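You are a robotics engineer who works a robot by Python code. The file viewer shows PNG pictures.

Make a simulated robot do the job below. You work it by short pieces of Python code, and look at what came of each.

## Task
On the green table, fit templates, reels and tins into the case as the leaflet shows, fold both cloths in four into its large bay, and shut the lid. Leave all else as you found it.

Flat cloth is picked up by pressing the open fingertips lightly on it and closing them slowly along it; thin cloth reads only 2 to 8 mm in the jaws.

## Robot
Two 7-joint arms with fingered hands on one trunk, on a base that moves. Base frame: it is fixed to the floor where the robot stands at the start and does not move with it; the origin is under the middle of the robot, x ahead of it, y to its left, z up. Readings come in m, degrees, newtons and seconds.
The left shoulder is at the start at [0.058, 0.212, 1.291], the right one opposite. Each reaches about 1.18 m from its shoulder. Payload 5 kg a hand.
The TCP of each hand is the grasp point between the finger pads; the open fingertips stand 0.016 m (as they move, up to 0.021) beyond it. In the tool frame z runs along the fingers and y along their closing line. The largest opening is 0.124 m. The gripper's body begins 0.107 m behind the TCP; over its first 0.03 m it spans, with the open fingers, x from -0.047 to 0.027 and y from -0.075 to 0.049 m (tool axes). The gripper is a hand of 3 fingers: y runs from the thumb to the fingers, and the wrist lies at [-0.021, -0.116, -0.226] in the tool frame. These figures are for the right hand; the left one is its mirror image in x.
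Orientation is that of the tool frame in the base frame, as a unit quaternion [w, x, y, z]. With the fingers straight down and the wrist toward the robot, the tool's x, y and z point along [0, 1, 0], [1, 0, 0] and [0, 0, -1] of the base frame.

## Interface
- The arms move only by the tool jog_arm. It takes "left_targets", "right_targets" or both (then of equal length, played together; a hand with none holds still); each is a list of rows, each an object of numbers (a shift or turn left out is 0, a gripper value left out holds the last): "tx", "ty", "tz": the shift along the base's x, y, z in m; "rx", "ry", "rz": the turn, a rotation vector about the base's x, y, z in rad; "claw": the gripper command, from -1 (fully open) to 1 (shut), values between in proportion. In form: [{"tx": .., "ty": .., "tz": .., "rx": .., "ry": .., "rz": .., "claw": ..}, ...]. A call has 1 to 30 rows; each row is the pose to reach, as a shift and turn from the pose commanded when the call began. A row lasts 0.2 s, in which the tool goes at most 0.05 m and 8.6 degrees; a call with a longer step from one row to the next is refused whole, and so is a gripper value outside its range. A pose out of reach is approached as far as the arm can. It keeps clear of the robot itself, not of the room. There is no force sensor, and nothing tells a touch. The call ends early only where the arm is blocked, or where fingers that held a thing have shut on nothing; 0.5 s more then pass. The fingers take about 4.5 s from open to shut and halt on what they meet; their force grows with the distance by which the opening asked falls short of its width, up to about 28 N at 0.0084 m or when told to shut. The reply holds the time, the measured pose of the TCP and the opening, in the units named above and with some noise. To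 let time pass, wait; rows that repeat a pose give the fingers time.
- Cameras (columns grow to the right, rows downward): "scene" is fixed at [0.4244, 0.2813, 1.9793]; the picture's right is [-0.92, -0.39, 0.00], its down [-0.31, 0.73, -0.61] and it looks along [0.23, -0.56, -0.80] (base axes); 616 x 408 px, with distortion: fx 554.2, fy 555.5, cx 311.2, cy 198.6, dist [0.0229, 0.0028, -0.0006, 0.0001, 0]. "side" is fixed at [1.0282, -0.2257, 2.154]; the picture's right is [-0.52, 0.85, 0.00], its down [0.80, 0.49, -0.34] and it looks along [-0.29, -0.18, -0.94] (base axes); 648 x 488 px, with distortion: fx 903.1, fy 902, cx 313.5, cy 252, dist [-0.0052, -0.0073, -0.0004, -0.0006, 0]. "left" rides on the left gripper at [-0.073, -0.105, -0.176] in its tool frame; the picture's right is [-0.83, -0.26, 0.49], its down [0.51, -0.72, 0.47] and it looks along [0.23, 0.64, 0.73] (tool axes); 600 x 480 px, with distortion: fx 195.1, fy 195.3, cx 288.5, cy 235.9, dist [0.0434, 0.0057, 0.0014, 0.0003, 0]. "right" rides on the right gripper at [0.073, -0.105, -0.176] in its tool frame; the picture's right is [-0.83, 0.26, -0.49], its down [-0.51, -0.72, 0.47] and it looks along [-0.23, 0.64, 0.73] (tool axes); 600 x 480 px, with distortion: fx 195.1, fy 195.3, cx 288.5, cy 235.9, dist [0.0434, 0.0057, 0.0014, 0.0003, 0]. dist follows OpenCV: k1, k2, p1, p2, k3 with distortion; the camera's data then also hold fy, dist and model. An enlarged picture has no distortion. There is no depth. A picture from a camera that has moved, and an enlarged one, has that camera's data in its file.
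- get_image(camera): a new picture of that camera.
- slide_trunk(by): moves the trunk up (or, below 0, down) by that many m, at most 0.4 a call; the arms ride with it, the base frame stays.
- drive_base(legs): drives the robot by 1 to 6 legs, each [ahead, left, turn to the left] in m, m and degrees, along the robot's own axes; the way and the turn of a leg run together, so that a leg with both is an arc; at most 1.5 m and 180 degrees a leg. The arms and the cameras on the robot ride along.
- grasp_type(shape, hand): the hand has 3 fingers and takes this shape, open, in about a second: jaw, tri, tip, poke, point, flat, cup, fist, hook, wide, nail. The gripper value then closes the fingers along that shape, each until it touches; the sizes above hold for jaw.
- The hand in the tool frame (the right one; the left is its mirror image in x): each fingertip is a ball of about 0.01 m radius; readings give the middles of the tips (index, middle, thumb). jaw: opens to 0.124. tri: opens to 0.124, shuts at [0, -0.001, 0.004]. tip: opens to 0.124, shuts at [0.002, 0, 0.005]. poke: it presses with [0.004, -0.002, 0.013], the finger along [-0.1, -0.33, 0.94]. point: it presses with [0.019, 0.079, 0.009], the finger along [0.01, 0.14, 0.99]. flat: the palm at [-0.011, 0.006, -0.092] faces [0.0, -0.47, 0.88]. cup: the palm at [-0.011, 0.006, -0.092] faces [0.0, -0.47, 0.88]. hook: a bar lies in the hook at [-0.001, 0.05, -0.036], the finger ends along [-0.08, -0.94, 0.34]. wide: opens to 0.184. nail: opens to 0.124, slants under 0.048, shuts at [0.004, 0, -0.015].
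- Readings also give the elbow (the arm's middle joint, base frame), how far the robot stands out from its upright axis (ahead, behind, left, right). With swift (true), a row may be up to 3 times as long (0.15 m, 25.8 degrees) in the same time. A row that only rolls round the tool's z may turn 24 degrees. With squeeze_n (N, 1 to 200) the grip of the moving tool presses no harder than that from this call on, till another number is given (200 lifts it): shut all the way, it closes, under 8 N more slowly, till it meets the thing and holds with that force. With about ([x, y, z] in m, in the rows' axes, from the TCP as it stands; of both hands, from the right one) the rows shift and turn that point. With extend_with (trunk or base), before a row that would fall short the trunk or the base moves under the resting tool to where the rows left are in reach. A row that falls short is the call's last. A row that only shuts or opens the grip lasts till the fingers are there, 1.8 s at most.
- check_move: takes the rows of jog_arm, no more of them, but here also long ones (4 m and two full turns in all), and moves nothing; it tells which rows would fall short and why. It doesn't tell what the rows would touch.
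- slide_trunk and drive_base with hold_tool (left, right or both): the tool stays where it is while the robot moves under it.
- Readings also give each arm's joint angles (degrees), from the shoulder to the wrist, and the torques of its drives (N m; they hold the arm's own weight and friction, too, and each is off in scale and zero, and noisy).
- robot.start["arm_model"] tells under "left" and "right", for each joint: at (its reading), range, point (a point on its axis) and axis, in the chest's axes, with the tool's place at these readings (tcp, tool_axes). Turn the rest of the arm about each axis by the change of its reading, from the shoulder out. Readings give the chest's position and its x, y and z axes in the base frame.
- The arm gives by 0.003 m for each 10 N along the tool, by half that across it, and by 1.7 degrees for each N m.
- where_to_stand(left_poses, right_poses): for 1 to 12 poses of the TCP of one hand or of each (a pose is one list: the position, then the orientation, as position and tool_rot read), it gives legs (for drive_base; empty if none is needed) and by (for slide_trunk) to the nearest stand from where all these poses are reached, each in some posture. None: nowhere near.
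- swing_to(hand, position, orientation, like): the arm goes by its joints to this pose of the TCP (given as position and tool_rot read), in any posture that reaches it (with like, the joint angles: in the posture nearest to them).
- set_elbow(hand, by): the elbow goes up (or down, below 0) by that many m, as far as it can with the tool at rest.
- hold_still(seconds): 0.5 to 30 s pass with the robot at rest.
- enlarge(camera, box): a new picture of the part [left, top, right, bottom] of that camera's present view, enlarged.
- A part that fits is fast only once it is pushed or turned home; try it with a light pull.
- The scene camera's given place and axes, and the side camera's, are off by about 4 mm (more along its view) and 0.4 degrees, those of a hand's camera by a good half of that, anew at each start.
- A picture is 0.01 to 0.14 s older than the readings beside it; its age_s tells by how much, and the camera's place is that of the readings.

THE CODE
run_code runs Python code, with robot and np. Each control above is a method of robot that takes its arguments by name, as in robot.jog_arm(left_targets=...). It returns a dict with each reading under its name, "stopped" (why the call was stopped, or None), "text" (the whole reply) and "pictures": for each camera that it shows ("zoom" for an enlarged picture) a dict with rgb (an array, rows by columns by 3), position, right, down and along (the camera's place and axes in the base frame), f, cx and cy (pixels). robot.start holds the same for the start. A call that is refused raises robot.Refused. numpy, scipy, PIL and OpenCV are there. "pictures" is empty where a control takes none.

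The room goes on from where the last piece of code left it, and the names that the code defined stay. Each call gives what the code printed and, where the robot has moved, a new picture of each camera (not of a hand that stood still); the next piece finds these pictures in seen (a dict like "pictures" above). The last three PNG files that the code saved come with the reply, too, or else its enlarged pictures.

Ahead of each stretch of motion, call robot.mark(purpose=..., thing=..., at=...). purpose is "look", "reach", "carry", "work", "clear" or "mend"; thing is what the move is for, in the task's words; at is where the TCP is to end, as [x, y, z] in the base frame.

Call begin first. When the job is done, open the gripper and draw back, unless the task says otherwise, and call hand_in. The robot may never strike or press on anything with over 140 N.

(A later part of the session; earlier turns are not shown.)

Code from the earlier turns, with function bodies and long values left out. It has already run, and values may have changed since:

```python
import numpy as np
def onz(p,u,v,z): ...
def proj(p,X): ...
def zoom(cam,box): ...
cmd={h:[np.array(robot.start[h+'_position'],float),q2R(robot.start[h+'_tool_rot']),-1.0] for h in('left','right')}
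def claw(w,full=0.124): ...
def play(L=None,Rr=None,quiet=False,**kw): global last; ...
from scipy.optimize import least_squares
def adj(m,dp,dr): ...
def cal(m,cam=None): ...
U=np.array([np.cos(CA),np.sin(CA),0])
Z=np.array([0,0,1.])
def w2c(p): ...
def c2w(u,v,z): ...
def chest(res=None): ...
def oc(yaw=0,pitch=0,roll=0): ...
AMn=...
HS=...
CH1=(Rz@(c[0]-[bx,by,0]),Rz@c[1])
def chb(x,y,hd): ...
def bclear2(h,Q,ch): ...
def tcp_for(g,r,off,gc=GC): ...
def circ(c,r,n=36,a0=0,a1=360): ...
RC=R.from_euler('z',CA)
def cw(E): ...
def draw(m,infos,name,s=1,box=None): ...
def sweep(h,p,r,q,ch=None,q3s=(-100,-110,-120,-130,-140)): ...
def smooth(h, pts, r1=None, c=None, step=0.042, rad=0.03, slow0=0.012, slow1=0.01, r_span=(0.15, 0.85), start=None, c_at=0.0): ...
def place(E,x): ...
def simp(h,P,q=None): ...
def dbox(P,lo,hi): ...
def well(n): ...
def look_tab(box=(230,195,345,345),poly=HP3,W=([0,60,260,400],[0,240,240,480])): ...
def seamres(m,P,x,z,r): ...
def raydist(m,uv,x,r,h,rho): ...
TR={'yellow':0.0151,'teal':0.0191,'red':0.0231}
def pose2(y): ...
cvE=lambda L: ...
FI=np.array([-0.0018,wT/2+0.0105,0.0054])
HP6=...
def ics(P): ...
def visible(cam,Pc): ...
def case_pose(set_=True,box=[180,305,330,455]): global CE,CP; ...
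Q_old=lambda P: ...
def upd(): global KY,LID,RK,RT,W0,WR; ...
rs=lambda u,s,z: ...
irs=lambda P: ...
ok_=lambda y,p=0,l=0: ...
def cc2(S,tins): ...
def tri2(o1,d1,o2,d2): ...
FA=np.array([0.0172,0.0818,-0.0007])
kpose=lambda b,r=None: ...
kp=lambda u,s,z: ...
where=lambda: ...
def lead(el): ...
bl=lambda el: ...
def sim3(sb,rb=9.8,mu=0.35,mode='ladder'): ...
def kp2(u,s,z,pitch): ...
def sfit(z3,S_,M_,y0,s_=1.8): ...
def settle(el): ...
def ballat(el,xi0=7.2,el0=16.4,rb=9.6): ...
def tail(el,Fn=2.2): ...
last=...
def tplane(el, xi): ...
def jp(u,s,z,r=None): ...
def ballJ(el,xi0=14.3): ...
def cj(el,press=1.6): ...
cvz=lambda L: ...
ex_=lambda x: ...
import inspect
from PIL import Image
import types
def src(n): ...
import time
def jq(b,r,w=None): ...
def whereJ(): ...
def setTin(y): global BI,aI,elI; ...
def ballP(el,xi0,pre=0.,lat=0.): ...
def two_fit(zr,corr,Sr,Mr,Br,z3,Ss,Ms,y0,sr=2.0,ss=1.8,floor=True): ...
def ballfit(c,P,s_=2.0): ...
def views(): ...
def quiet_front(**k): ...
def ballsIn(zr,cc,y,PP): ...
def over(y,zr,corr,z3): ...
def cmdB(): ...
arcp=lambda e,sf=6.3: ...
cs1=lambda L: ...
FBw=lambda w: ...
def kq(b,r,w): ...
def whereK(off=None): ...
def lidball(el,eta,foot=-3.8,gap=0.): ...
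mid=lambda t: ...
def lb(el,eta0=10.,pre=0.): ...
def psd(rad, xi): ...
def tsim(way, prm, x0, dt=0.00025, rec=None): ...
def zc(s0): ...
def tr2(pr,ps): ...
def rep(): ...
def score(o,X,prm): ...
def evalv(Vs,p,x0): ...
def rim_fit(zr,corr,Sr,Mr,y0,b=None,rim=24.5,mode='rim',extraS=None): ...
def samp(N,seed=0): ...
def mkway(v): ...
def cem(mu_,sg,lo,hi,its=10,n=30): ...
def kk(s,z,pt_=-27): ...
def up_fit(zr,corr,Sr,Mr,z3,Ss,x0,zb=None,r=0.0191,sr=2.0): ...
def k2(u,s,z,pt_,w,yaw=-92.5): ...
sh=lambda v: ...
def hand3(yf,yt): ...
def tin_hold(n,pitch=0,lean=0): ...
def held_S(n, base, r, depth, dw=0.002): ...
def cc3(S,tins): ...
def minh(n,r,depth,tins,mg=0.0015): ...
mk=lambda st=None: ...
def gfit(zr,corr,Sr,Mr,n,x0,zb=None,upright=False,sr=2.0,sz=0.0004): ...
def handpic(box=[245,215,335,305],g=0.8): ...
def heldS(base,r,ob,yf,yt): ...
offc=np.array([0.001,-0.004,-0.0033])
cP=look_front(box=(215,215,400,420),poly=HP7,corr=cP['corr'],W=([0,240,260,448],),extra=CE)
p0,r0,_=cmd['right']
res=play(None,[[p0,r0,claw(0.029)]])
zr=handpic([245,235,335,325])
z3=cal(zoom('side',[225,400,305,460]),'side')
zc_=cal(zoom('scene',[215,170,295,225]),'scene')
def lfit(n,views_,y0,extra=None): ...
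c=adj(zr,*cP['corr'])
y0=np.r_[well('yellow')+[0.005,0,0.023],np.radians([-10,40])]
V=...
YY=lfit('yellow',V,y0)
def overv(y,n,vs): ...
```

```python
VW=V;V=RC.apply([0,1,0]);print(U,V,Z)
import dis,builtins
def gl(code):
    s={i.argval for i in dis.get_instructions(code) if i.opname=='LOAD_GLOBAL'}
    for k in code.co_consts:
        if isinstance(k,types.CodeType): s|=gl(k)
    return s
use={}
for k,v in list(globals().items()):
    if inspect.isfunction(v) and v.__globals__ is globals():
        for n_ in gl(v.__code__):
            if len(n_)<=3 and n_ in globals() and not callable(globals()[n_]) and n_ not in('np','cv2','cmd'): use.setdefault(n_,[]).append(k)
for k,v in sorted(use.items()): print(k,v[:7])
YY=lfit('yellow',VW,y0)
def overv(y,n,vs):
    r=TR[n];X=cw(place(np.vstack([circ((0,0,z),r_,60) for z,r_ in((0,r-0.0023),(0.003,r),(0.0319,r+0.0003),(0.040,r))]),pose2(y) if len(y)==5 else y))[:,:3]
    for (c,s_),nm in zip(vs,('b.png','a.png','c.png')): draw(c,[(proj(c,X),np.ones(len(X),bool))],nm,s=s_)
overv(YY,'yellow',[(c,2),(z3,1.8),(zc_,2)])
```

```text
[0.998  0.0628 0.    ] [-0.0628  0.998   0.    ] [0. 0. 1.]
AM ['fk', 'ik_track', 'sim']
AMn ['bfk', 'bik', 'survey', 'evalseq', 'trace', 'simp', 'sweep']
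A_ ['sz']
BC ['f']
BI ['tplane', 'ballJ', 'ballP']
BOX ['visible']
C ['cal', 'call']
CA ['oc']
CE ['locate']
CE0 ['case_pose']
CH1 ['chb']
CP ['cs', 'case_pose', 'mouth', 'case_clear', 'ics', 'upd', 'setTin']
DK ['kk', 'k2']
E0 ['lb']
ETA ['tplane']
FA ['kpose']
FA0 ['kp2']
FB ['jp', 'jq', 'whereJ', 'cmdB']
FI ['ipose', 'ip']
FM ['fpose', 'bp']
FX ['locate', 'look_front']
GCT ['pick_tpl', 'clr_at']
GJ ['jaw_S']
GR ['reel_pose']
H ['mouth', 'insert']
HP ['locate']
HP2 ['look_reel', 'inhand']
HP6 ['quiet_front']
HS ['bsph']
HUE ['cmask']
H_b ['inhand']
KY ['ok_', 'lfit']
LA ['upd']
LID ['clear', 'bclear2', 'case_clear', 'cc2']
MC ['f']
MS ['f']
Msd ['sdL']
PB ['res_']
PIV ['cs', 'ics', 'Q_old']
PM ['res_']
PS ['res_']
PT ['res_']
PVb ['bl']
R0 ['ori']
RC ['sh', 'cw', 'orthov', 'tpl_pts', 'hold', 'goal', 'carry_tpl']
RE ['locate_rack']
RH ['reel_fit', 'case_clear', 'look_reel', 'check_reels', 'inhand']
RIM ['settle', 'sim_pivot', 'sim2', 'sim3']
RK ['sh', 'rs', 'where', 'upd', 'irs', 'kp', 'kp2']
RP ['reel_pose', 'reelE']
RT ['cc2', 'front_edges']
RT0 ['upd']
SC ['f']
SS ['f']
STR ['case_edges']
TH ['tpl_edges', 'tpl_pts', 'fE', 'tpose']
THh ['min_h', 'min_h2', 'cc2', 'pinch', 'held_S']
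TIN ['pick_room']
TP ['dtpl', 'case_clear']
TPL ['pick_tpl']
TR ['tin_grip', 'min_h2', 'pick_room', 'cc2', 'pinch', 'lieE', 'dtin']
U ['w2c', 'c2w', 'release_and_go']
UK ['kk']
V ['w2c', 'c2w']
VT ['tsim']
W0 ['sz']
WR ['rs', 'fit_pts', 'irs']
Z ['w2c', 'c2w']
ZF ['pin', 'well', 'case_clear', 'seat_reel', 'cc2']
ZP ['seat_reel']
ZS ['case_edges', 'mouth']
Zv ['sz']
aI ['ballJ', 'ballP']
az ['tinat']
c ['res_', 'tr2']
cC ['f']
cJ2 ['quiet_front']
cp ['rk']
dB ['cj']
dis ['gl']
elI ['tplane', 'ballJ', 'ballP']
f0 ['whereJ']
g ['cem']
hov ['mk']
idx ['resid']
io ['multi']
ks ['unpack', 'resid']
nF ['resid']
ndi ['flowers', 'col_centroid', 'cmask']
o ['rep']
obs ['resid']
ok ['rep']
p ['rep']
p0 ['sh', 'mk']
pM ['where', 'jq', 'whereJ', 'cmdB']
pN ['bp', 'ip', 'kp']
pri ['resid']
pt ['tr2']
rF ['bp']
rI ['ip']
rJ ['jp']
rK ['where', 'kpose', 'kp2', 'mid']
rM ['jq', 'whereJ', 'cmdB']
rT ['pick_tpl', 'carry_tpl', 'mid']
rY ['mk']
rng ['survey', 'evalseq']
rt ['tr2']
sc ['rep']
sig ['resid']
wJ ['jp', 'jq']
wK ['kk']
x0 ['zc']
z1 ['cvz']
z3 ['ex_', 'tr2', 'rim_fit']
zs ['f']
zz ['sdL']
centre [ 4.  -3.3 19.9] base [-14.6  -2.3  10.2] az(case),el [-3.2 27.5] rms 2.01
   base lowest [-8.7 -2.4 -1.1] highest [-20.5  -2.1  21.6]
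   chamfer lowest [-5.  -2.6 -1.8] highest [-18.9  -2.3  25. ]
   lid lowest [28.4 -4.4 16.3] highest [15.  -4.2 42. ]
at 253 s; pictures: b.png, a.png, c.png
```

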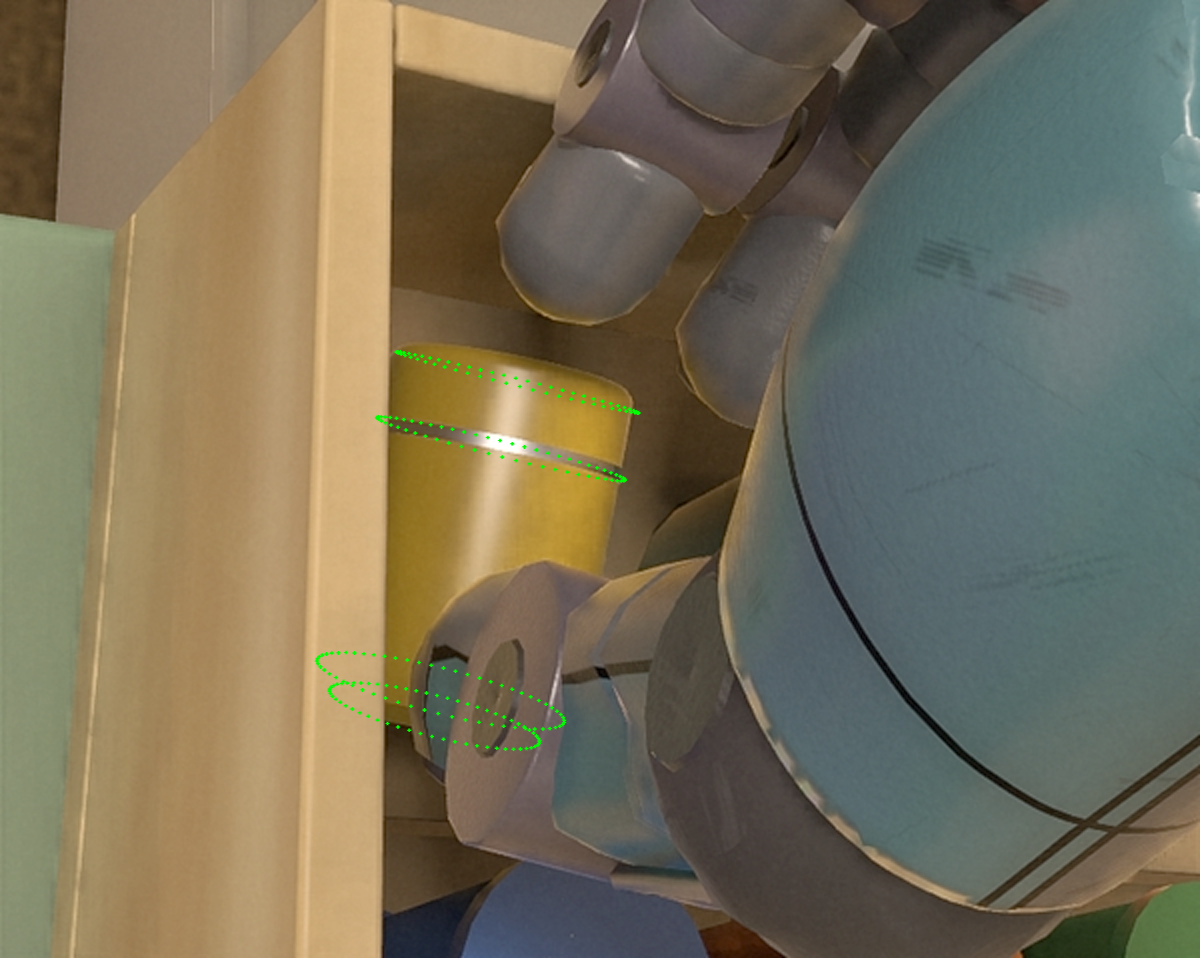

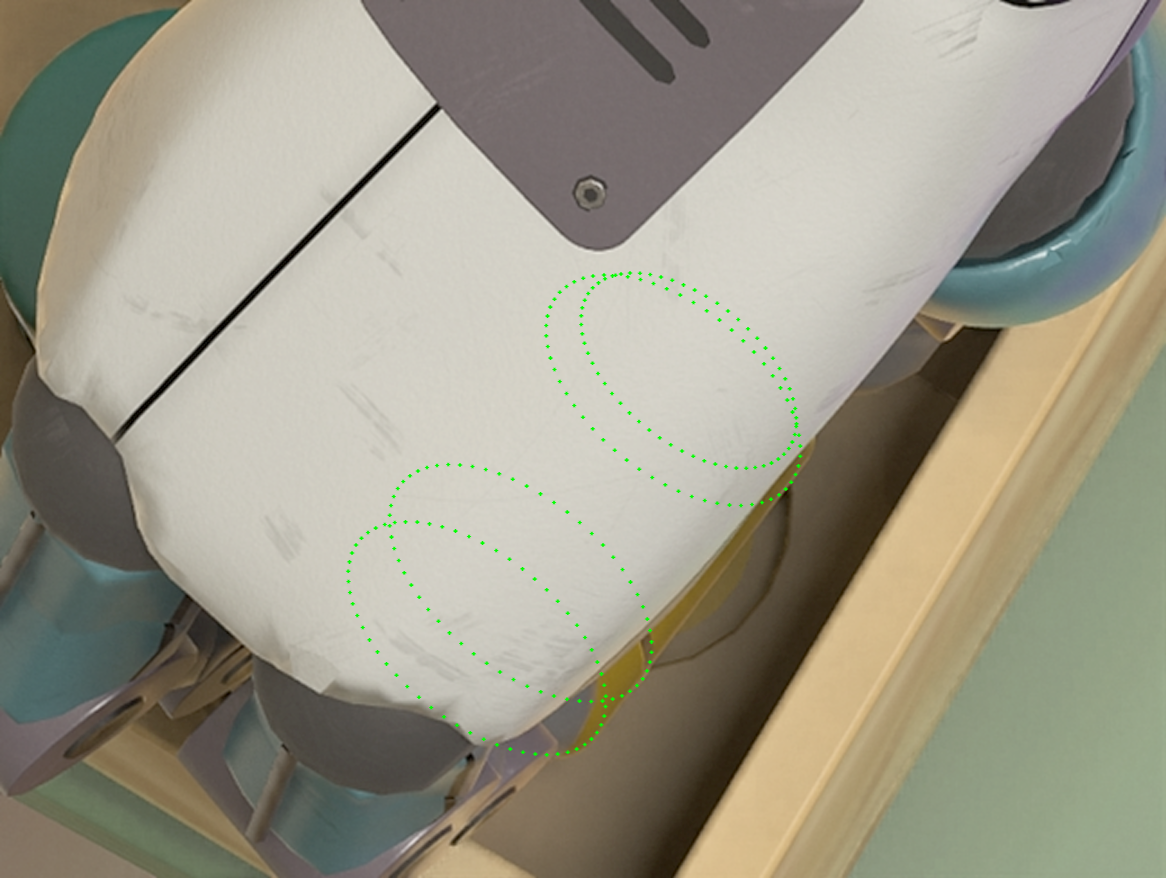

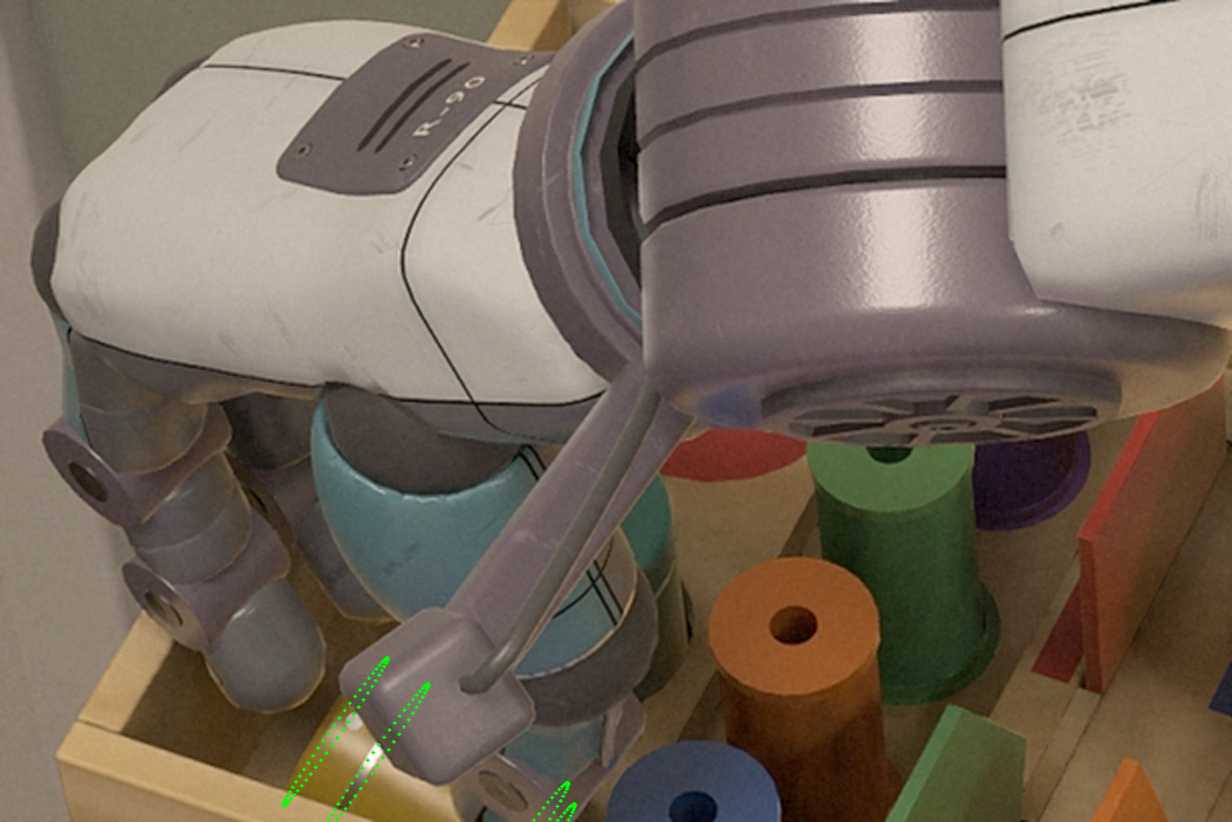

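```python
for tins in(['yellow'],['yellow','red']):
  print(tins)
  for dp in(0.009,):
    for pt_,ln in((0,0),(-5,0),(5,0),(10,0),(0,5),(0,-5),(0,-10),(0,10)):
        print((pt_,ln),[(y,int(round(a*1e3)),k[:5]) for y in(-20,-35,-45,-50,-55,-60,-70,-90,-110) for a,k in[minh('teal',ok_(y,pt_,ln),dp,tins,mg=0.0005)]])
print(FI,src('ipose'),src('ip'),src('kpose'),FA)
```

```text
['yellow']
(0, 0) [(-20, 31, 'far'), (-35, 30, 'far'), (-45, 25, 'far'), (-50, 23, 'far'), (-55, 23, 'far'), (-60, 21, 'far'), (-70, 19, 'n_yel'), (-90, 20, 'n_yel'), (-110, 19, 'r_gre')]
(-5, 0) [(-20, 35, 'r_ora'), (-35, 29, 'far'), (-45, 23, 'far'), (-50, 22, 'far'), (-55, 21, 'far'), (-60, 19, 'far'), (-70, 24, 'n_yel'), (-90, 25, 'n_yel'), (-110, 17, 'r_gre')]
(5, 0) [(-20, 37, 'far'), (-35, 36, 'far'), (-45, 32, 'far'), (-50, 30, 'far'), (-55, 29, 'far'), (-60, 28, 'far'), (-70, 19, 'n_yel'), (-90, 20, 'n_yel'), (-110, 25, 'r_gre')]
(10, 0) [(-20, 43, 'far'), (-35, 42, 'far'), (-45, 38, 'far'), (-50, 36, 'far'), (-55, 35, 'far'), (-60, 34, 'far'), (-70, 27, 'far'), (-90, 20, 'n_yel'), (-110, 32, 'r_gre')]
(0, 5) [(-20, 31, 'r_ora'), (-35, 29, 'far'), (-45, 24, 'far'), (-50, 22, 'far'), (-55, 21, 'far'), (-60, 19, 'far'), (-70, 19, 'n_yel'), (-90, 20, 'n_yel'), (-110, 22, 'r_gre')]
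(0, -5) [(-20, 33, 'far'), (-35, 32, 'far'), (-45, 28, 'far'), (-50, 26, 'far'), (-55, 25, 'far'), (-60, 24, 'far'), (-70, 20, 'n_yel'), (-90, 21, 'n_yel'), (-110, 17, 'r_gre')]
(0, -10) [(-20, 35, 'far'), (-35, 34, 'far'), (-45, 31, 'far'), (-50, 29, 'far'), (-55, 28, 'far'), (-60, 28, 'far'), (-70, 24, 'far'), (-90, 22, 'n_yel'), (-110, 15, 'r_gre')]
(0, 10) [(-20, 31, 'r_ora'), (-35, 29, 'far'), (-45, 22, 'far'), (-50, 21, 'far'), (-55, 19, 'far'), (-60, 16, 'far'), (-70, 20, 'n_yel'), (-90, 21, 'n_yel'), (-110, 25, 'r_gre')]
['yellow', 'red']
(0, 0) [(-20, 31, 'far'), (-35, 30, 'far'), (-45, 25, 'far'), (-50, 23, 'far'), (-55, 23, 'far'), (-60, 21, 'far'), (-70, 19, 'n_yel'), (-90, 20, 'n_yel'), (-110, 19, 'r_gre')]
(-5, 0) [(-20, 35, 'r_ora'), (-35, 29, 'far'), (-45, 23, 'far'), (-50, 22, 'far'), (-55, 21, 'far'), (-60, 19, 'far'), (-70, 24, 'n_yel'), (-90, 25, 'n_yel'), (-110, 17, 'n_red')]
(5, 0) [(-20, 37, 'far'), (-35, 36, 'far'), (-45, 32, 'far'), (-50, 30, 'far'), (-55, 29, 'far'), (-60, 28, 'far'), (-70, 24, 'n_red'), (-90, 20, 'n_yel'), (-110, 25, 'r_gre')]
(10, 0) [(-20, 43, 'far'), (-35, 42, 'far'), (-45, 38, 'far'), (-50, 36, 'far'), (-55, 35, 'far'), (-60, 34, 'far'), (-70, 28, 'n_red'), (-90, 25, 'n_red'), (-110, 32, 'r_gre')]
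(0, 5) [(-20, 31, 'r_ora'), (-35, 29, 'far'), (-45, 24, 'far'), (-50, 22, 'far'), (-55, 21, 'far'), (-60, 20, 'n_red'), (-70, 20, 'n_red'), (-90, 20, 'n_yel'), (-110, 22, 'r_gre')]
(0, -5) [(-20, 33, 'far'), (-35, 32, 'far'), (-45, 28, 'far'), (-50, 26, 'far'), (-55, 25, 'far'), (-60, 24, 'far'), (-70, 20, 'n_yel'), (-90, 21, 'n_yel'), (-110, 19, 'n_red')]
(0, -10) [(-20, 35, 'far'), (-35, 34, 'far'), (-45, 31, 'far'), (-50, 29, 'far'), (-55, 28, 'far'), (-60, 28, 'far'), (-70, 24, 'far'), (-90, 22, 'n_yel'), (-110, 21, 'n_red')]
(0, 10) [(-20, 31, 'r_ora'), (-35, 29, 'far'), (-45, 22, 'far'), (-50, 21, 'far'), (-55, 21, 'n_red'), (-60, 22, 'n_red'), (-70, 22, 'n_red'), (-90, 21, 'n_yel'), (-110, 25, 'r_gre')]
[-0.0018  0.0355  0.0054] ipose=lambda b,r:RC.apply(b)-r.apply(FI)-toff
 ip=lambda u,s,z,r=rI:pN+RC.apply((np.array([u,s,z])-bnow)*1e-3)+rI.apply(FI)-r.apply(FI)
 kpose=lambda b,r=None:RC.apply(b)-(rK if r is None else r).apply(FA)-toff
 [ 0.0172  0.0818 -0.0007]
at 253 s; pictures: none, as the robot has not moved
```

```python
best=[]
for du in(0,-4,-8,-12):
  for ds in(0,5,10,15):
    b_=[]
    for y in(10,0,-10,-20,-30,-40,-50,-60,-70,-90):
        for pt_,ln in((0,0),(-6,0),(-12,0),(0,-8),(-6,-8)):
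            r=ok_(y,pt_,ln);S,_=held_S('red',rs(du,ds,0),r,0.009)
            lo,hi=0.008,0.05
            if cc3(S+[0,0,hi,0],['teal'])[0]<0.001: continue
            for _ in range(6):
                m=(lo+hi)/2
                if cc3(S+[0,0,m,0],['teal'])[0]>0.001: hi=m
                else: lo=m
            b_.append((round(hi*1e3),y,pt_,ln,cc3(S+[0,0,lo,0],['teal'])[1]))
    print((du,ds),sorted(b_)[:3])
```

```text
(0, 0) [(37, 0, 0, 0, 'far'), (38, -10, -6, 0, 'far'), (38, -10, 0, 0, 'far')]
(0, 5) [(37, 0, 0, 0, 'far'), (38, -10, -6, 0, 'far'), (38, -10, 0, 0, 'far')]
(0, 10) [(36, 0, -6, 0, 'far'), (37, 0, 0, 0, 'far'), (38, -10, 0, 0, 'far')]
(0, 15) [(37, 0, 0, 0, 'far'), (38, -30, -6, 0, 'r_green'), (38, -10, 0, 0, 'far')]
(-4, 0) [(32, -10, 0, 0, 'r_purple'), (34, -10, 0, -8, 'far'), (34, 0, 0, 0, 'far')]
(-4, 5) [(32, -10, 0, 0, 'r_green'), (34, -10, 0, -8, 'far'), (34, 0, 0, -8, 'r_purple')]
(-4, 10) [(33, 0, 0, -8, 'far'), (34, -20, 0, 0, 'r_green'), (34, -10, 0, 0, 'r_green')]
(-4, 15) [(34, -20, 0, 0, 'r_green'), (34, -10, 0, 0, 'r_green'), (34, 0, 0, 0, 'far')]
(-8, 0) [(33, -10, 0, 0, 'r_purple'), (34, 0, 0, 0, 'r_purple'), (34, 10, 0, 0, 'r_purple')]
(-8, 5) [(33, -10, 0, 0, 'r_green'), (34, -10, 0, -8, 'r_green'), (34, 0, 0, 0, 'r_purple')]
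(-8, 10) [(32, 0, 0, 0, 'r_green'), (34, -20, 0, 0, 'r_green'), (34, -10, 0, 0, 'r_green')]
(-8, 15) [(32, 10, 0, 0, 'r_purple'), (34, -20, 0, 0, 'r_green'), (34, -10, 0, 0, 'r_green')]
(-12, 0) [(34, -10, 0, 0, 'r_purple'), (34, 0, 0, 0, 'r_purple'), (34, 10, 0, 0, 'r_purple')]
(-12, 5) [(33, -10, 0, 0, 'r_green'), (34, 0, 0, 0, 'r_purple'), (34, 10, 0, 0, 'r_purple')]
(-12, 10) [(33, 0, 0, 0, 'r_green'), (34, -20, 0, 0, 'r_green'), (34, -10, 0, 0, 'r_green')]
(-12, 15) [(33, 10, 0, 0, 'r_purple'), (34, -20, 0, 0, 'r_green'), (34, -10, 0, 0, 'r_green')]
at 253 s; pictures: none, as the robot has not moved
```

```python
def gsim(r,prm,x0,v0=None,way=None,T_=0.6,dt=2e-4,wall=(-40,40),step=False,seg=0.2,rb=9.7):
    # planar tin in a pocket; x: centre (a,z), tilt toward +a. way: (K,N,2) ball aims
    muw,hw,m=prm['muw'],prm['hw'],prm['m'];N=len(m);X=x0.copy();Vv=np.zeros((N,3)) if v0 is None else v0.copy();I=m*(r*r/4+42**2/12)
    VX=np.array([(-(r-2.3),0),(r-2.3,0),(-r,3),(r,3),(-(r-0.6),41.4),(r-0.6,41.4)]);Tt=np.zeros((9,N));keep=np.zeros((6,N),int);kf=np.zeros((2,N),int);out=[];kw=16.;cd=prm.get('cd',0.02)
    FN=np.array([(1,0),(0,-1),(0.7936,-0.6084),(0,1)]);n1=int(seg/dt);K=np.full((9,1),kw);K[8]=2.0
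    for j in range(len(way)-1 if way is not None else int(T_/seg)):
        vb=(way[j+1]-way[j])/seg if way is not None else np.zeros((N,2))
        for i in range(n1):
            b=way[j]+vb*i*dt if way is not None else np.full((N,2),500.);c_,s_=np.cos(X[:,2]),np.sin(X[:,2])
            e_=VX[:,:1];x_=VX[:,1:]-21;px=e_*c_+x_*s_;pz=-e_*s_+x_*c_;wx=X[:,0]+px;wz=X[:,1]+pz
            dt_,ds_=wz-8.9,hw-np.abs(wx);ins=(dt_<0)&(ds_<0);keep=np.where(ins,np.where(keep>0,keep,np.where(dt_>ds_,1,2)),0)
            d=np.where(keep==1,dt_,np.where(keep==2,ds_,wz));nx=np.where(keep==2,-np.sign(wx),0.)
            for w_,sg_ in((wall[0],1),(wall[1],-1)): k=(wx-w_)*sg_<0;d=np.where(k,(wx-w_)*sg_,d);nx=np.where(k,sg_,nx)
            nz=1-np.abs(nx)
            qx=np.array([-hw,hw,b[:,0]])-X[:,0];qz=np.array([8.9+0*hw,8.9+0*hw,b[:,1]])-X[:,1];et=qx*c_-qz*s_;xi=qx*s_+qz*c_+21;rad=np.abs(et)
            DF=np.array([rad[:2]-r,-xi[:2],(rad[:2]-r+2.3)*0.7936-xi[:2]*0.6084,xi[:2]-42]);ins=DF.max(0)<0;kf=np.where(ins,np.where(kf>0,kf,DF.argmax(0)+1),0);fi=np.maximum(kf-1,0)
            dd=np.where(ins,np.take_along_axis(DF,fi[None],0)[0],1.);nr=FN[fi,0];nq=FN[fi,1]
            if step: nr=np.where(fi==2,0,nr);nq=np.where(fi==2,-1,nq)
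            # ball against the profile polygon
            PV=np.array([(0,0),(r-2.3,0),(r,3),(r,40),(r-0.6,41.4),(r-2,42),(0,42)]);a_,d_=PV[:-1],np.diff(PV,axis=0);Pq=np.stack([rad[2],xi[2]],-1)[:,None]-a_;tt=np.clip((Pq*d_).sum(-1)/(d_*d_).sum(-1),0,1);Dv=Pq-tt[...,None]*d_;Dn=np.hypot(Dv[...,0],Dv[...,1]);jj=Dn.argmin(1);db=Dn[np.arange(N),jj];nb=Dv[np.arange(N),jj]/db[:,None]
            nr=np.vstack([nr,nb[:,0]]);nq=np.vstack([nq,nb[:,1]]);ne=nr*np.sign(et);mx=-(ne*c_+nq*s_);mz=-(-ne*s_+nq*c_);qx[2]+=mx[2]*db;qz[2]+=mz[2]*db
            PX=np.vstack([px,qx]);PZ=np.vstack([pz,qz]);D=np.vstack([d,dd,db-rb]);NX=np.vstack([nx,mx]);NZ=np.vstack([nz,mz])
            ux=Vv[:,0]+Vv[:,2]*PZ;uz=Vv[:,1]-Vv[:,2]*PX;ux[8]-=vb[:,0];uz[8]-=vb[:,1];vn=ux*NX+uz*NZ;vt=ux*NZ-uz*NX
            Fn=np.maximum(-K*D-cd*vn,0)*(D<0);lim=Fn*muw;lim[8]=Fn[8]*prm.get('muf',0.4)
            Tt=np.clip(Tt-K*vt*dt,-lim,lim);Ft=np.clip(Tt-0.008*vt,-lim,lim);Fx=Fn*NX+Ft*NZ;Fz=Fn*NZ-Ft*NX
            Vv[:,0]+=Fx.sum(0)/m*1e3*dt;Vv[:,1]+=(Fz.sum(0)/m-9.81)*1e3*dt;Vv[:,2]+=(PZ*Fx-PX*Fz).sum(0)/I*1e3*dt;X=X+Vv*dt
        out.append(np.c_[X[:,0]-21*np.sin(X[:,2]),X[:,1]-21*np.cos(X[:,2]),np.degrees(X[:,2]),Fn[8]])
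    return np.array(out)
gg=np.random.default_rng(3);N=600;t_=time.time()
for n,r_,zb,wl in(('yellow',15.1,27.6,(-37,40)),('red',23.1,37.5,(-36.5,40))):
  for stp in(False,True):
    for sw in(1.5,4,8):
        pr_=dict(muw=gg.uniform(0.2,0.35,N),hw=r_+gg.uniform(1,2.5,N),m=np.full(N,0.04),cd=0.025)
        x0=np.c_[gg.normal(0,1.0,N),np.full(N,zb+21),gg.normal(0,0.03,N)];v0=np.c_[gg.normal(0,15,N),np.zeros(N),gg.normal(0,sw,N)]
        o_=gsim(r_,pr_,x0,v0,wall=wl,step=stp,T_=0.8)[-1];t=np.abs(o_[:,2])
        print(n,'step' if stp else 'chamfer',sw,'in',((t<3)&(o_[:,1]<1)).mean().round(2),'tilted<40',((t>=3)&(t<40)).mean().round(2),'over',(t>=40).mean().round(2))
print(time.time()-t_)
```

```text
yellow chamfer 1.5 in 0.68 tilted<40 0.0 over 0.31
yellow chamfer 4 in 0.43 tilted<40 0.05 over 0.52
yellow chamfer 8 in 0.23 tilted<40 0.05 over 0.72
yellow step 1.5 in 0.52 tilted<40 0.0 over 0.48
yellow step 4 in 0.31 tilted<40 0.04 over 0.64
yellow step 8 in 0.18 tilted<40 0.07 over 0.76
red chamfer 1.5 in 0.95 tilted<40 0.05 over 0.0
red chamfer 4 in 0.62 tilted<40 0.36 over 0.02
red chamfer 8 in 0.37 tilted<40 0.37 over 0.26
red step 1.5 in 0.89 tilted<40 0.1 over 0.0
red step 4 in 0.58 tilted<40 0.4 over 0.01
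red step 8 in 0.33 tilted<40 0.41 over 0.26
28.631009817123413
at 253 s; pictures: none, as the robot has not moved
```

```python
print({k:v for k,v in last.items() if 'right' not in k and 'left' not in k and k not in('pictures','text')})
print(HS,CH1,AMn['right']['rg'])
def redS(r,depth=0.009,dw=0.004,pos=(0.5453,-0.3477)):
    S,dz=held_S('red',np.r_[pos,0.7975],r,depth,dw);return S,dz
def tabclr(S):
    P=ics(S[:,:3]);return min((dbox(P,(0.4955,-0.575,0.79),(0.9015,-0.3884,0.8677))-S[:,3]).min(),(S[:,2]-S[:,3]).min()-0.7975)
for y in(20,10,0,-10,-15,-20,-25,-30,-40,-50):
    print(y,[(ln,pt_,round(tabclr(redS(oc(y,pt_,ln))[0])*1e3,1)) for ln in(0,-8,-15,-25) for pt_ in(0,-8)])
```

```text
{'stopped': None, 't': 253.0, 'robot x, y, heading': [0.089, 0.2242, -0.2], 'stands out': [0.86, 0.26, 0.72, 0.72], 'chest position': [0.0881, 0.2226, 1.3705], 'chest axes': [[0.9845, 0.0005, -0.1755], [-0.0005, 1.0, 0.0], [0.1755, 0.0001, 0.9845]]}
[[-0.021 -0.116 -0.226  0.05 ]
 [-0.015 -0.075 -0.18   0.04 ]
 [-0.012 -0.04  -0.145  0.035]
 [-0.01   0.    -0.12   0.035]
 [-0.01   0.02  -0.11   0.035]
 [ 0.073 -0.105 -0.176  0.022]] (array([ 0.0003, -0.0015,  1.3705]), array([[ 0.9846, -0.0039,  0.175 ],
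       [ 0.0038,  1.    ,  0.0001],
       [-0.175 ,  0.0006,  0.9846]])) [[ -66.  170.]
 [ -23.  147.]
 [-147.  147.]
 [   2.  144.]
 [-164.  164.]
 [-115.  115.]
 [-172.  172.]]
20 [(0, 0, np.float64(18.1)), (0, -8, np.float64(12.3)), (-8, 0, np.float64(20.3)), (-8, -8, np.float64(10.3)), (-15, 0, np.float64(17.4)), (-15, -8, np.float64(8.4)), (-25, 0, np.float64(13.5)), (-25, -8, np.float64(5.6))]
10 [(0, 0, np.float64(21.8)), (0, -8, np.float64(12.3)), (-8, 0, np.float64(20.3)), (-8, -8, np.float64(10.3)), (-15, 0, np.float64(17.4)), (-15, -8, np.float64(8.4)), (-25, 0, np.float64(13.5)), (-25, -8, np.float64(5.6))]
0 [(0, 0, np.float64(15.9)), (0, -8, np.float64(12.3)), (-8, 0, np.float64(20.1)), (-8, -8, np.float64(10.3)), (-15, 0, np.float64(17.4)), (-15, -8, np.float64(8.4)), (-25, 0, np.float64(13.5)), (-25, -8, np.float64(5.6))]
-10 [(0, 0, np.float64(4.6)), (0, -8, np.float64(6.5)), (-8, 0, np.float64(10.5)), (-8, -8, np.float64(10.3)), (-15, 0, np.float64(13.5)), (-15, -8, np.float64(8.4)), (-25, 0, np.float64(13.5)), (-25, -8, np.float64(5.6))]
-15 [(0, 0, np.float64(-0.7)), (0, -8, np.float64(2.2)), (-8, 0, np.float64(5.1)), (-8, -8, np.float64(7.7)), (-15, 0, np.float64(9.4)), (-15, -8, np.float64(8.4)), (-25, 0, np.float64(12.6)), (-25, -8, np.float64(5.6))]
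-20 [(0, 0, np.float64(-5.6)), (0, -8, np.float64(-1.6)), (-8, 0, np.float64(0.1)), (-8, -8, np.float64(3.5)), (-15, 0, np.float64(4.9)), (-15, -8, np.float64(6.4)), (-25, 0, np.float64(8.6)), (-25, -8, np.float64(5.6))]
-25 [(0, 0, np.float64(-9.4)), (0, -8, np.float64(-4.2)), (-8, 0, np.float64(-4.5)), (-8, -8, np.float64(-0.1)), (-15, 0, np.float64(-0.0)), (-15, -8, np.float64(2.9)), (-25, 0, np.float64(4.8)), (-25, -8, np.float64(5.6))]
-30 [(0, 0, np.float64(-9.5)), (0, -8, np.float64(-4.9)), (-8, 0, np.float64(-7.7)), (-8, -8, np.float64(-2.7)), (-15, 0, np.float64(-4.5)), (-15, -8, np.float64(-0.3)), (-25, 0, np.float64(1.3)), (-25, -8, np.float64(2.8))]
-40 [(0, 0, np.float64(-11.0)), (0, -8, np.float64(-11.0)), (-8, 0, np.float64(-10.7)), (-8, -8, np.float64(-8.0)), (-15, 0, np.float64(-8.0)), (-15, -8, np.float64(-5.9)), (-25, 0, np.float64(-7.3)), (-25, -8, np.float64(-3.1))]
-50 [(0, 0, np.float64(-11.0)), (0, -8, np.float64(-11.0)), (-8, 0, np.float64(-11.0)), (-8, -8, np.float64(-11.0)), (-15, 0, np.float64(-11.0)), (-15, -8, np.float64(-11.0)), (-25, 0, np.float64(-11.4)), (-25, -8, np.float64(-7.8))]
at 253 s; pictures: none, as the robot has not moved
```

```python
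gR=tin_hold('red')[2]
def redP(r,pos=(0.5453,-0.3477),depth=0.009):
    S,dz=redS(r,depth,pos=pos);return tcp_for(c2w(*pos,0.7975+dz),r,np.zeros(3),gR)
def bestarm(p,r,ch,q=[90,60,-115,120,45,-60,60]):
    o_=[o for o in sweep('right',p,r,q,ch=ch,q3s=(-90,-105,-120,-135,-145)) if o[3]<0.002]
    if not o_: return None
    o=max(o_,key=lambda o:o[1].min());return o
for ori_ in((-10,0,-5),(-12,0,-10),(-15,0,-15)):
    r=oc(*ori_);p=redP(r);print(ori_)
    for bx,by,hd in((0.089,0.224,0),(0.089,0.224,10),(0.089,0.224,20),(0.089,0.224,30),(0.089,0.224,45),(0.089,0.33,0),(0.089,0.43,0),(0.14,0.224,0),(0.14,0.33,0),(0.14,0.33,15),(0.14,0.224,15)):
        o=bestarm(p,r,chb(bx,by,hd));print('  ',bx,by,hd,None if o is None else (o[0],o[1].round(3).tolist(),o[2].round(0).tolist()))
```

```text
(-10, 0, -5)
   0.089 0.224 0 (-145, [0.075, -0.043, 0.209, 0.184], [112.0, 88.0, -145.0, 116.0, 17.0, -36.0, 79.0])
   0.089 0.224 10 (-90, [0.081, -0.023, 0.209, 0.187], [49.0, 99.0, -90.0, 119.0, 6.0, -34.0, 95.0])
   0.089 0.224 20 (-90, [0.108, 0.0, 0.209, 0.191], [35.0, 106.0, -90.0, 120.0, -14.0, -34.0, 123.0])
   0.089 0.224 30 (-120, [0.122, 0.0, 0.209, 0.192], [61.0, 115.0, -120.0, 121.0, -20.0, -33.0, 126.0])
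   0.089 0.224 45 None
   0.089 0.33 0 (-90, [0.18, -0.039, 0.209, 0.185], [58.0, 92.0, -90.0, 105.0, 29.0, -24.0, 64.0])
   0.089 0.43 0 (-90, [0.26, -0.038, 0.209, 0.186], [58.0, 93.0, -90.0, 93.0, 53.0, -14.0, 38.0])
   0.14 0.224 0 (-90, [0.072, -0.038, 0.209, 0.184], [53.0, 93.0, -90.0, 120.0, 11.0, -36.0, 82.0])
   0.14 0.33 0 (-90, [0.179, -0.031, 0.209, 0.187], [53.0, 96.0, -90.0, 110.0, 18.0, -22.0, 75.0])
   0.14 0.33 15 (-90, [0.201, 0.0, 0.209, 0.193], [31.0, 108.0, -90.0, 112.0, -32.0, -24.0, 138.0])
   0.14 0.224 15 (-90, [0.091, 0.0, 0.209, 0.19], [35.0, 105.0, -90.0, 123.0, -15.0, -36.0, 119.0])
(-12, 0, -10)
   0.089 0.224 0 (-145, [0.076, -0.041, 0.218, 0.18], [110.0, 85.0, -145.0, 117.0, 14.0, -44.0, 83.0])
   0.089 0.224 10 (-90, [0.081, -0.025, 0.218, 0.182], [49.0, 97.0, -90.0, 120.0, 8.0, -42.0, 92.0])
   0.089 0.224 20 (-90, [0.106, 0.004, 0.218, 0.187], [36.0, 105.0, -90.0, 122.0, -6.0, -41.0, 115.0])
   0.089 0.224 30 (-120, [0.121, 0.004, 0.218, 0.187], [62.0, 114.0, -120.0, 123.0, -12.0, -40.0, 118.0])
   0.089 0.224 45 (-135, [0.185, 0.004, 0.218, 0.189], [58.0, 120.0, -135.0, 121.0, -30.0, -44.0, 145.0])
   0.089 0.33 0 (-90, [0.18, -0.043, 0.218, 0.181], [58.0, 91.0, -90.0, 107.0, 22.0, -32.0, 69.0])
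   0.089 0.43 0 (-90, [0.269, -0.041, 0.218, 0.182], [58.0, 92.0, -90.0, 96.0, 35.0, -20.0, 55.0])
   0.14 0.224 0 (-90, [0.072, -0.042, 0.218, 0.18], [53.0, 91.0, -90.0, 122.0, 10.0, -45.0, 82.0])
   0.14 0.33 0 (-90, [0.178, -0.035, 0.218, 0.183], [53.0, 95.0, -90.0, 112.0, 14.0, -30.0, 77.0])
   0.14 0.33 15 (-90, [0.2, 0.004, 0.218, 0.189], [32.0, 108.0, -90.0, 114.0, -19.0, -30.0, 124.0])
   0.14 0.224 15 (-90, [0.089, 0.004, 0.218, 0.186], [36.0, 104.0, -90.0, 125.0, -8.0, -43.0, 112.0])
(-15, 0, -15)
   0.089 0.224 0 (-145, [0.08, -0.034, 0.226, 0.174], [109.0, 81.0, -145.0, 118.0, 13.0, -52.0, 86.0])
   0.089 0.224 10 (-90, [0.082, -0.025, 0.226, 0.175], [50.0, 95.0, -90.0, 121.0, 9.0, -52.0, 90.0])
   0.089 0.224 20 (-90, [0.105, 0.008, 0.226, 0.18], [38.0, 103.0, -90.0, 123.0, 0.0, -50.0, 109.0])
   0.089 0.224 30 (-120, [0.121, 0.008, 0.226, 0.181], [63.0, 112.0, -120.0, 124.0, -5.0, -48.0, 113.0])
   0.089 0.224 45 (-120, [0.23, 0.008, 0.226, 0.183], [34.0, 111.0, -120.0, 123.0, -23.0, -54.0, 153.0])
   0.089 0.33 0 (-145, [0.181, -0.046, 0.226, 0.175], [113.0, 89.0, -145.0, 109.0, 18.0, -40.0, 73.0])
   0.089 0.43 0 (-90, [0.277, -0.045, 0.226, 0.176], [58.0, 91.0, -90.0, 98.0, 26.0, -28.0, 63.0])
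   0.14 0.224 0 (-145, [0.072, -0.037, 0.226, 0.173], [108.0, 88.0, -145.0, 123.0, 9.0, -53.0, 85.0])
   0.14 0.33 0 (-90, [0.177, -0.038, 0.226, 0.176], [54.0, 94.0, -90.0, 114.0, 12.0, -40.0, 78.0])
   0.14 0.33 15 (-90, [0.198, 0.008, 0.226, 0.183], [34.0, 106.0, -90.0, 116.0, -9.0, -38.0, 114.0])
   0.14 0.224 15 (-90, [0.088, 0.007, 0.226, 0.179], [38.0, 102.0, -90.0, 126.0, -2.0, -52.0, 107.0])
at 253 s; pictures: none, as the robot has not moved
```

```python
ch=chest();cand=[]
for y in(-15,-25,-35,-45,-55,-65):
    for pt_ in(5,0,-8,-16):
        for ln in(-20,-28,-36,-44):
            r=oc(y,pt_,ln);S,dz=redS(r,0.008);tc=tabclr(S)
            if tc>0.003: cand.append((y,pt_,ln,tc,dz,(S[[0,10,20],2]-0.7975).round(3)))
print(len(cand));outl=[]
for y,pt_,ln,tc,dz,zz_ in cand:
    r=oc(y,pt_,ln);p_=redP(r,depth=0.008);o_=[o for o in sweep('right',p_,r,[90,60,-115,120,35,-80,100],ch=ch,q3s=(-105,-120)) if o[3]<0.002]
    for o in o_: outl.append((round(o[1].min(),3),y,pt_,ln,round(tc*1e3,1),zz_.tolist(),o[2].round(0).tolist()))
for o in sorted(outl,reverse=True)[:14]: print(o)
```

```text
24
(np.float64(0.016), -35, 5, -44, np.float64(3.0), [0.029, 0.018, 0.034], [86.0, 63.0, -120.0, 109.0, 31.0, -93.0, 82.0])
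(np.float64(0.006), -35, 0, -44, np.float64(4.0), [0.023, 0.018, 0.034], [84.0, 63.0, -120.0, 110.0, 26.0, -95.0, 86.0])
(np.float64(-0.003), -25, 5, -44, np.float64(8.0), [0.029, 0.018, 0.034], [84.0, 66.0, -120.0, 113.0, 22.0, -89.0, 77.0])
(np.float64(-0.007), -25, 5, -36, np.float64(7.9), [0.031, 0.02, 0.034], [86.0, 70.0, -120.0, 115.0, 23.0, -82.0, 78.0])
(np.float64(-0.011), -25, 5, -28, np.float64(5.2), [0.033, 0.023, 0.034], [88.0, 74.0, -120.0, 116.0, 24.0, -74.0, 80.0])
(np.float64(-0.013), -35, 5, -44, np.float64(3.0), [0.029, 0.018, 0.034], [74.0, 65.0, -105.0, 109.0, 27.0, -96.0, 77.0])
(np.float64(-0.015), -25, 0, -44, np.float64(7.9), [0.023, 0.018, 0.034], [82.0, 66.0, -120.0, 114.0, 17.0, -91.0, 81.0])
(np.float64(-0.018), -35, -8, -36, np.float64(3.2), [0.015, 0.02, 0.034], [82.0, 66.0, -120.0, 114.0, 17.0, -93.0, 96.0])
(np.float64(-0.019), -25, 0, -36, np.float64(8.5), [0.025, 0.02, 0.034], [84.0, 70.0, -120.0, 116.0, 17.0, -84.0, 83.0])
(np.float64(-0.023), -15, 5, -20, np.float64(10.6), [0.034, 0.025, 0.033], [88.0, 81.0, -120.0, 117.0, 22.0, -59.0, 74.0])
(np.float64(-0.023), -25, 5, -28, np.float64(5.2), [0.033, 0.023, 0.034], [75.0, 76.0, -105.0, 116.0, 23.0, -75.0, 76.0])
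(np.float64(-0.023), -35, 0, -44, np.float64(4.0), [0.023, 0.018, 0.034], [72.0, 65.0, -105.0, 110.0, 22.0, -98.0, 81.0])
(np.float64(-0.024), -15, 5, -36, np.float64(10.5), [0.031, 0.02, 0.034], [85.0, 73.0, -120.0, 117.0, 16.0, -76.0, 73.0])
(np.float64(-0.024), -15, 5, -44, np.float64(8.0), [0.029, 0.018, 0.034], [83.0, 69.0, -120.0, 116.0, 14.0, -84.0, 71.0])
at 253 s; pictures: none, as the robot has not moved
```

```python
print('drag, right')
for y in(-90,-75,-60,-105):
    for pt_ in(0,-15,-28,-40):
        r=oc(y,pt_,0);d=np.array([np.cos(np.radians(y)),np.sin(np.radians(y)),0]);b=np.array([0.5453,-0.3477,0.7975+0.0505])+d*0.021;p_=RC.apply(b)-r.apply(FBw(0.04))
        o_=[o for o in sweep('right',p_,r,[85,60,-115,120,40,-95,140],ch=ch,q3s=(-105,-120,-132)) if o[3]<0.002]
        print(y,pt_,[(o[0],round(o[1][1],3),o[2].round(0)[5:].tolist()) for o in o_])
print('grip, right');outl=[]
for y in(-30,-36,-42,-50):
    for pt_ in(5,10,16,22):
        for ln in(-40,-46,-52,-58):
            r=oc(y,pt_,ln);S,dz=redS(r,0.008);tc=tabclr(S)
            if tc<0.002: continue
            for o in sweep('right',redP(r,depth=0.008),r,[90,60,-115,120,35,-80,100],ch=ch,q3s=(-120,)):
                if o[3]<0.002: outl.append((round(o[1].min(),3),y,pt_,ln,round(tc*1e3,1),(S[[0,10,20],2]-0.7975).round(3).tolist(),o[2].round(0).tolist()))
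for o in sorted(outl,reverse=True)[:10]: print(o)
```

```text
drag, right
-90 0 [(-105, np.float64(0.006), [-89.0, 140.0]), (-120, np.float64(0.023), [-86.0, 143.0]), (-132, np.float64(0.036), [-83.0, 146.0])]
-90 -15 [(-105, np.float64(-0.009), [-103.0, 146.0]), (-120, np.float64(0.013), [-100.0, 151.0]), (-132, np.float64(0.034), [-96.0, 155.0])]
-90 -28 [(-105, np.float64(-0.025), [-114.0, 148.0]), (-120, np.float64(0.005), [-111.0, 155.0]), (-132, np.float64(0.033), [-108.0, 160.0])]
-90 -40 []
-75 0 [(-105, np.float64(-0.009), [-82.0, 129.0]), (-120, np.float64(0.002), [-80.0, 132.0]), (-132, np.float64(0.012), [-78.0, 135.0])]
-75 -15 [(-105, np.float64(-0.033), [-95.0, 137.0]), (-120, np.float64(-0.015), [-94.0, 141.0]), (-132, np.float64(-0.001), [-92.0, 145.0])]
-75 -28 [(-105, np.float64(-0.055), [-107.0, 140.0]), (-120, np.float64(-0.031), [-106.0, 146.0]), (-132, np.float64(-0.01), [-104.0, 151.0])]
-75 -40 [(-132, np.float64(-0.028), [-115.0, 155.0])]
-60 0 [(-105, np.float64(-0.02), [-72.0, 118.0]), (-120, np.float64(-0.014), [-71.0, 120.0]), (-132, np.float64(-0.009), [-70.0, 123.0])]
-60 -15 [(-105, np.float64(-0.055), [-85.0, 128.0]), (-120, np.float64(-0.045), [-84.0, 132.0]), (-132, np.float64(-0.034), [-83.0, 135.0])]
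-60 -28 [(-105, np.float64(-0.067), [-96.0, 133.0]), (-120, np.float64(-0.069), [-97.0, 138.0]), (-132, np.float64(-0.054), [-97.0, 143.0])]
-60 -40 [(-105, np.float64(-0.045), [-106.0, 136.0]), (-120, np.float64(-0.068), [-107.0, 141.0]), (-132, np.float64(-0.07), [-108.0, 147.0])]
-105 0 [(-105, np.float64(0.02), [-94.0, 150.0]), (-120, np.float64(0.039), [-90.0, 153.0]), (-132, np.float64(0.057), [-86.0, 156.0])]
-105 -15 [(-105, np.float64(0.01), [-107.0, 155.0]), (-120, np.float64(0.04), [-103.0, 159.0]), (-132, np.float64(0.067), [-98.0, 163.0])]
-105 -28 [(-120, np.float64(0.036), [-114.0, 163.0]), (-132, np.float64(0.067), [-109.0, 167.0])]
-105 -40 []
grip, right
(np.float64(0.034), -42, 5, -58, np.float64(2.5), [0.027, 0.014, 0.034], [83.0, 55.0, -120.0, 101.0, 37.0, -105.0, 80.0])
(np.float64(0.03), -36, 10, -52, np.float64(4.2), [0.034, 0.015, 0.034], [85.0, 59.0, -120.0, 105.0, 36.0, -97.0, 75.0])
(np.float64(0.03), -36, 10, -58, np.float64(4.5), [0.033, 0.014, 0.034], [84.0, 56.0, -120.0, 103.0, 35.0, -102.0, 73.0])
(np.float64(0.027), -36, 10, -46, np.float64(2.2), [0.034, 0.016, 0.033], [87.0, 62.0, -120.0, 107.0, 36.0, -93.0, 77.0])
(np.float64(0.023), -36, 5, -58, np.float64(4.3), [0.027, 0.014, 0.034], [82.0, 56.0, -120.0, 104.0, 31.0, -104.0, 77.0])
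(np.float64(0.022), -36, 5, -52, np.float64(4.9), [0.028, 0.015, 0.034], [84.0, 59.0, -120.0, 106.0, 31.0, -99.0, 80.0])
(np.float64(0.021), -30, 10, -58, np.float64(4.5), [0.033, 0.014, 0.034], [83.0, 58.0, -120.0, 106.0, 29.0, -100.0, 70.0])
(np.float64(0.018), -30, 10, -52, np.float64(5.7), [0.034, 0.015, 0.034], [85.0, 61.0, -120.0, 108.0, 30.0, -96.0, 72.0])
(np.float64(0.018), -36, 5, -46, np.float64(2.9), [0.029, 0.017, 0.034], [85.0, 62.0, -120.0, 108.0, 32.0, -95.0, 82.0])
(np.float64(0.017), -30, 10, -46, np.float64(6.2), [0.034, 0.016, 0.033], [86.0, 64.0, -120.0, 110.0, 31.0, -91.0, 74.0])
at 253 s; pictures: none, as the robot has not moved
```

```python
offT=np.array([0.0032,-0.0016,-0.0022]);wR=0.052
def dragP(pos,y,pt_,eta,zb):
    r=oc(y,pt_,0);d=np.array([np.cos(np.radians(y)),np.sin(np.radians(y)),0]);b=np.r_[pos,0.7975+zb]+d*eta;return [RC.apply(b)-r.apply(FBw(wR)+[0,-0.001,0])-offT,r,claw(wR)]
def handAt(p,r,off,w): S=hand3(w/2+0.009,-w/2-0.011);return np.c_[w2c(p+off+r.apply(S[:,:3])),S[:,3]]
R0p=np.array([0.5453,-0.3477])
for y,pt_ in((-104,-17),(-104,-12),(-110,-12),(-100,-17)):
    pc,r,_=dragP(R0p,y,pt_,0.0225,0.049);hov=pc+[0,0,0.016];p0=cmd['right'][0]
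    P=smooth('right',[[p0[0],p0[1],0.935],[hov[0]+0.02,hov[1]+0.01,0.935],hov],r1=r,c=claw(wR),c_at=0.15,slow0=0.01,step=0.045,r_span=(0.13,0.8),rad=0.025)
    print(y,pt_,'wall',round(tabclr(handAt(pc,r,offT,wR))*1e3,1));simp('right',P+[[pc,r,0]]);q_=simp.q.copy()
    for R1p in((0.556,-0.305),(0.558,-0.285)):
        rg_=oc(y,0,0);pg=redP(rg_,pos=R1p)-offT;print('   ',R1p,round(tabclr(redS(rg_,pos=R1p,dw=0.005)[0])*1e3,1),end=' ');simp('right',[dragP(np.array(R1p),y,pt_,0.0225,0.049),[pg,rg_,0]],q=q_)
```

```text
-104 -17 wall 2.7
sim right clear [0.106 0.014 0.126 0.132] at [ 5 19  0 19] of 20 margin 1 j6 err 0.0001 q [  79.   63. -109.  108.   44. -108.  157.]
    (0.556, -0.305) 13.7 sim right clear [0.113 0.015 0.233 0.13 ] at [1 1 1 0] of 2 margin 4 j6 err 0.0000 q [  79.   68. -104.  111.   51.  -95.  154.]
    (0.558, -0.285) 21.8 sim right clear [0.118 0.015 0.231 0.13 ] at [1 1 0 0] of 2 margin 2 j6 err 0.0000 q [  78.   66. -103.  112.   51.  -96.  155.]
-104 -12 wall 1.2
sim right clear [0.106 0.017 0.126 0.149] at [ 6 19  0 19] of 20 margin 6 j6 err 0.0001 q [  81.   65. -109.  109.   46. -104.  156.]
    (0.556, -0.305) 13.7 sim right clear [0.113 0.018 0.233 0.148] at [1 1 1 0] of 2 margin 8 j6 err 0.0000 q [  80.   68. -106.  111.   51.  -94.  154.]
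    (0.558, -0.285) 21.8 sim right clear [0.118 0.019 0.239 0.147] at [1 1 0 0] of 2 margin 7 j6 err 0.0000 q [  80.   66. -105.  112.   52.  -96.  156.]
-110 -12 wall 2.9
sim right clear [0.108 0.023 0.126 0.149] at [ 5 20  0 20] of 21 margin 4 j6 err 0.0001 q [  81.   64. -108.  107.   51. -105.  159.]
    (0.556, -0.305) 16.7 sim right clear [0.116 0.02  0.234 0.147] at [1 1 1 0] of 2 margin 7 j6 err 0.0000 q [  80.   67. -105.  109.   55.  -96.  158.]
    (0.558, -0.285) 21.8 sim right clear [0.121 0.022 0.237 0.147] at [1 1 0 0] of 2 margin 6 j6 err 0.0000 q [  79.   65. -104.  110.   55.  -97.  160.]
-100 -17 wall 1.6
sim right clear [0.105 0.009 0.126 0.132] at [ 6 19  0 19] of 20 margin 2 j6 err 0.0001 q [  79.   64. -109.  110.   41. -107.  155.]
    (0.556, -0.305) 12.0 sim right clear [0.111 0.014 0.232 0.13 ] at [1 1 1 0] of 2 margin 5 j6 err 0.0000 q [  79.   69. -105.  112.   48.  -94.  151.]
    (0.558, -0.285) 21.8 sim right clear [0.116 0.014 0.232 0.13 ] at [1 1 0 0] of 2 margin 3 j6 err 0.0000 q [  79.   67. -104.  113.   49.  -95.  153.]
at 253 s; pictures: none, as the robot has not moved
```

```python
ps=robot.get_image(camera='side')['pictures']['side'];sdp=cal(zoom('side',[380,250,580,400]),'side');h_,w_=sdp['rgb'].shape[:2]
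for px in((405,313),(555,386)):
    q=((px[0]-380)/200*w_,(px[1]-250)/150*h_);print(w2c(onz(sdp,*q,0.798)).round(4))
YAW=-110;pc,rD,_=dragP(R0p,YAW,-14,0.0225,0.049);hov=pc+[0,0,0.016];p0=cmd['right'][0]
P=smooth('right',[[p0[0],p0[1],0.935],[hov[0]+0.02,hov[1]+0.01,0.935],hov],r1=rD,c=claw(wR),c_at=0.15,slow0=0.01,step=0.045,r_span=(0.13,0.8),rad=0.025)
print([round(min(cc3(handAt(p,r,offc,(1-c_)*0.062),['teal'])[0],tabclr(handAt(p,r,offT,(1-c_)*0.062)) if i>3 else 1)*1e3) for i,(p,r,c_) in enumerate(P)])
if simp('right',P):
    robot.mark(purpose='reach',thing='red tin',at=pc.tolist())
    res=play(None,P);print(bclear2('right',np.array([res['right_joint angles']]),chest()))
    cT=look_tab(poly=HP6);zr=handpic([245,235,335,325])
    z3=cal(zoom('side',[225,400,305,460]),'side');Image.fromarray(z3['rgb']).resize((1166,878),Image.BICUBIC).save('a.png')
```

```text
[ 0.5912 -0.3481  0.798 ]
[ 0.5887 -0.0959  0.798 ]
[8, 25, 47, 48, 49, 51, 53, 54, 54, 55, 55, 56, 57, 57, 59, 61, 45, 22, 10, 6]
sim right clear [0.108 0.027 0.126 0.157] at [ 5 19  0 19] of 20 margin 2 j6 err 0.0001 q [  81.   64. -107.  108.   51. -108.  159.]
right pos [ 0.5743 -0.3003  0.8582] err [ 0.0005 -0.0008 -0.0025] rot err [-0.1  0.2 -0.1] open 0.0504 elbow [0.3339, -0.4021, 1.2769] q [80.4, 63.6, -106.9, 107.0, 50.5, -108.4, 158.6]
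t 257.6 stopped None
[[0.1276 0.0262 0.2312 0.1537]]
toff [ 0.0031 -0.0035 -0.0026] rot [-0.06  0.11  0.21] edges 0
at 258 s; pictures: scene, right, side, b.png, a.png
```

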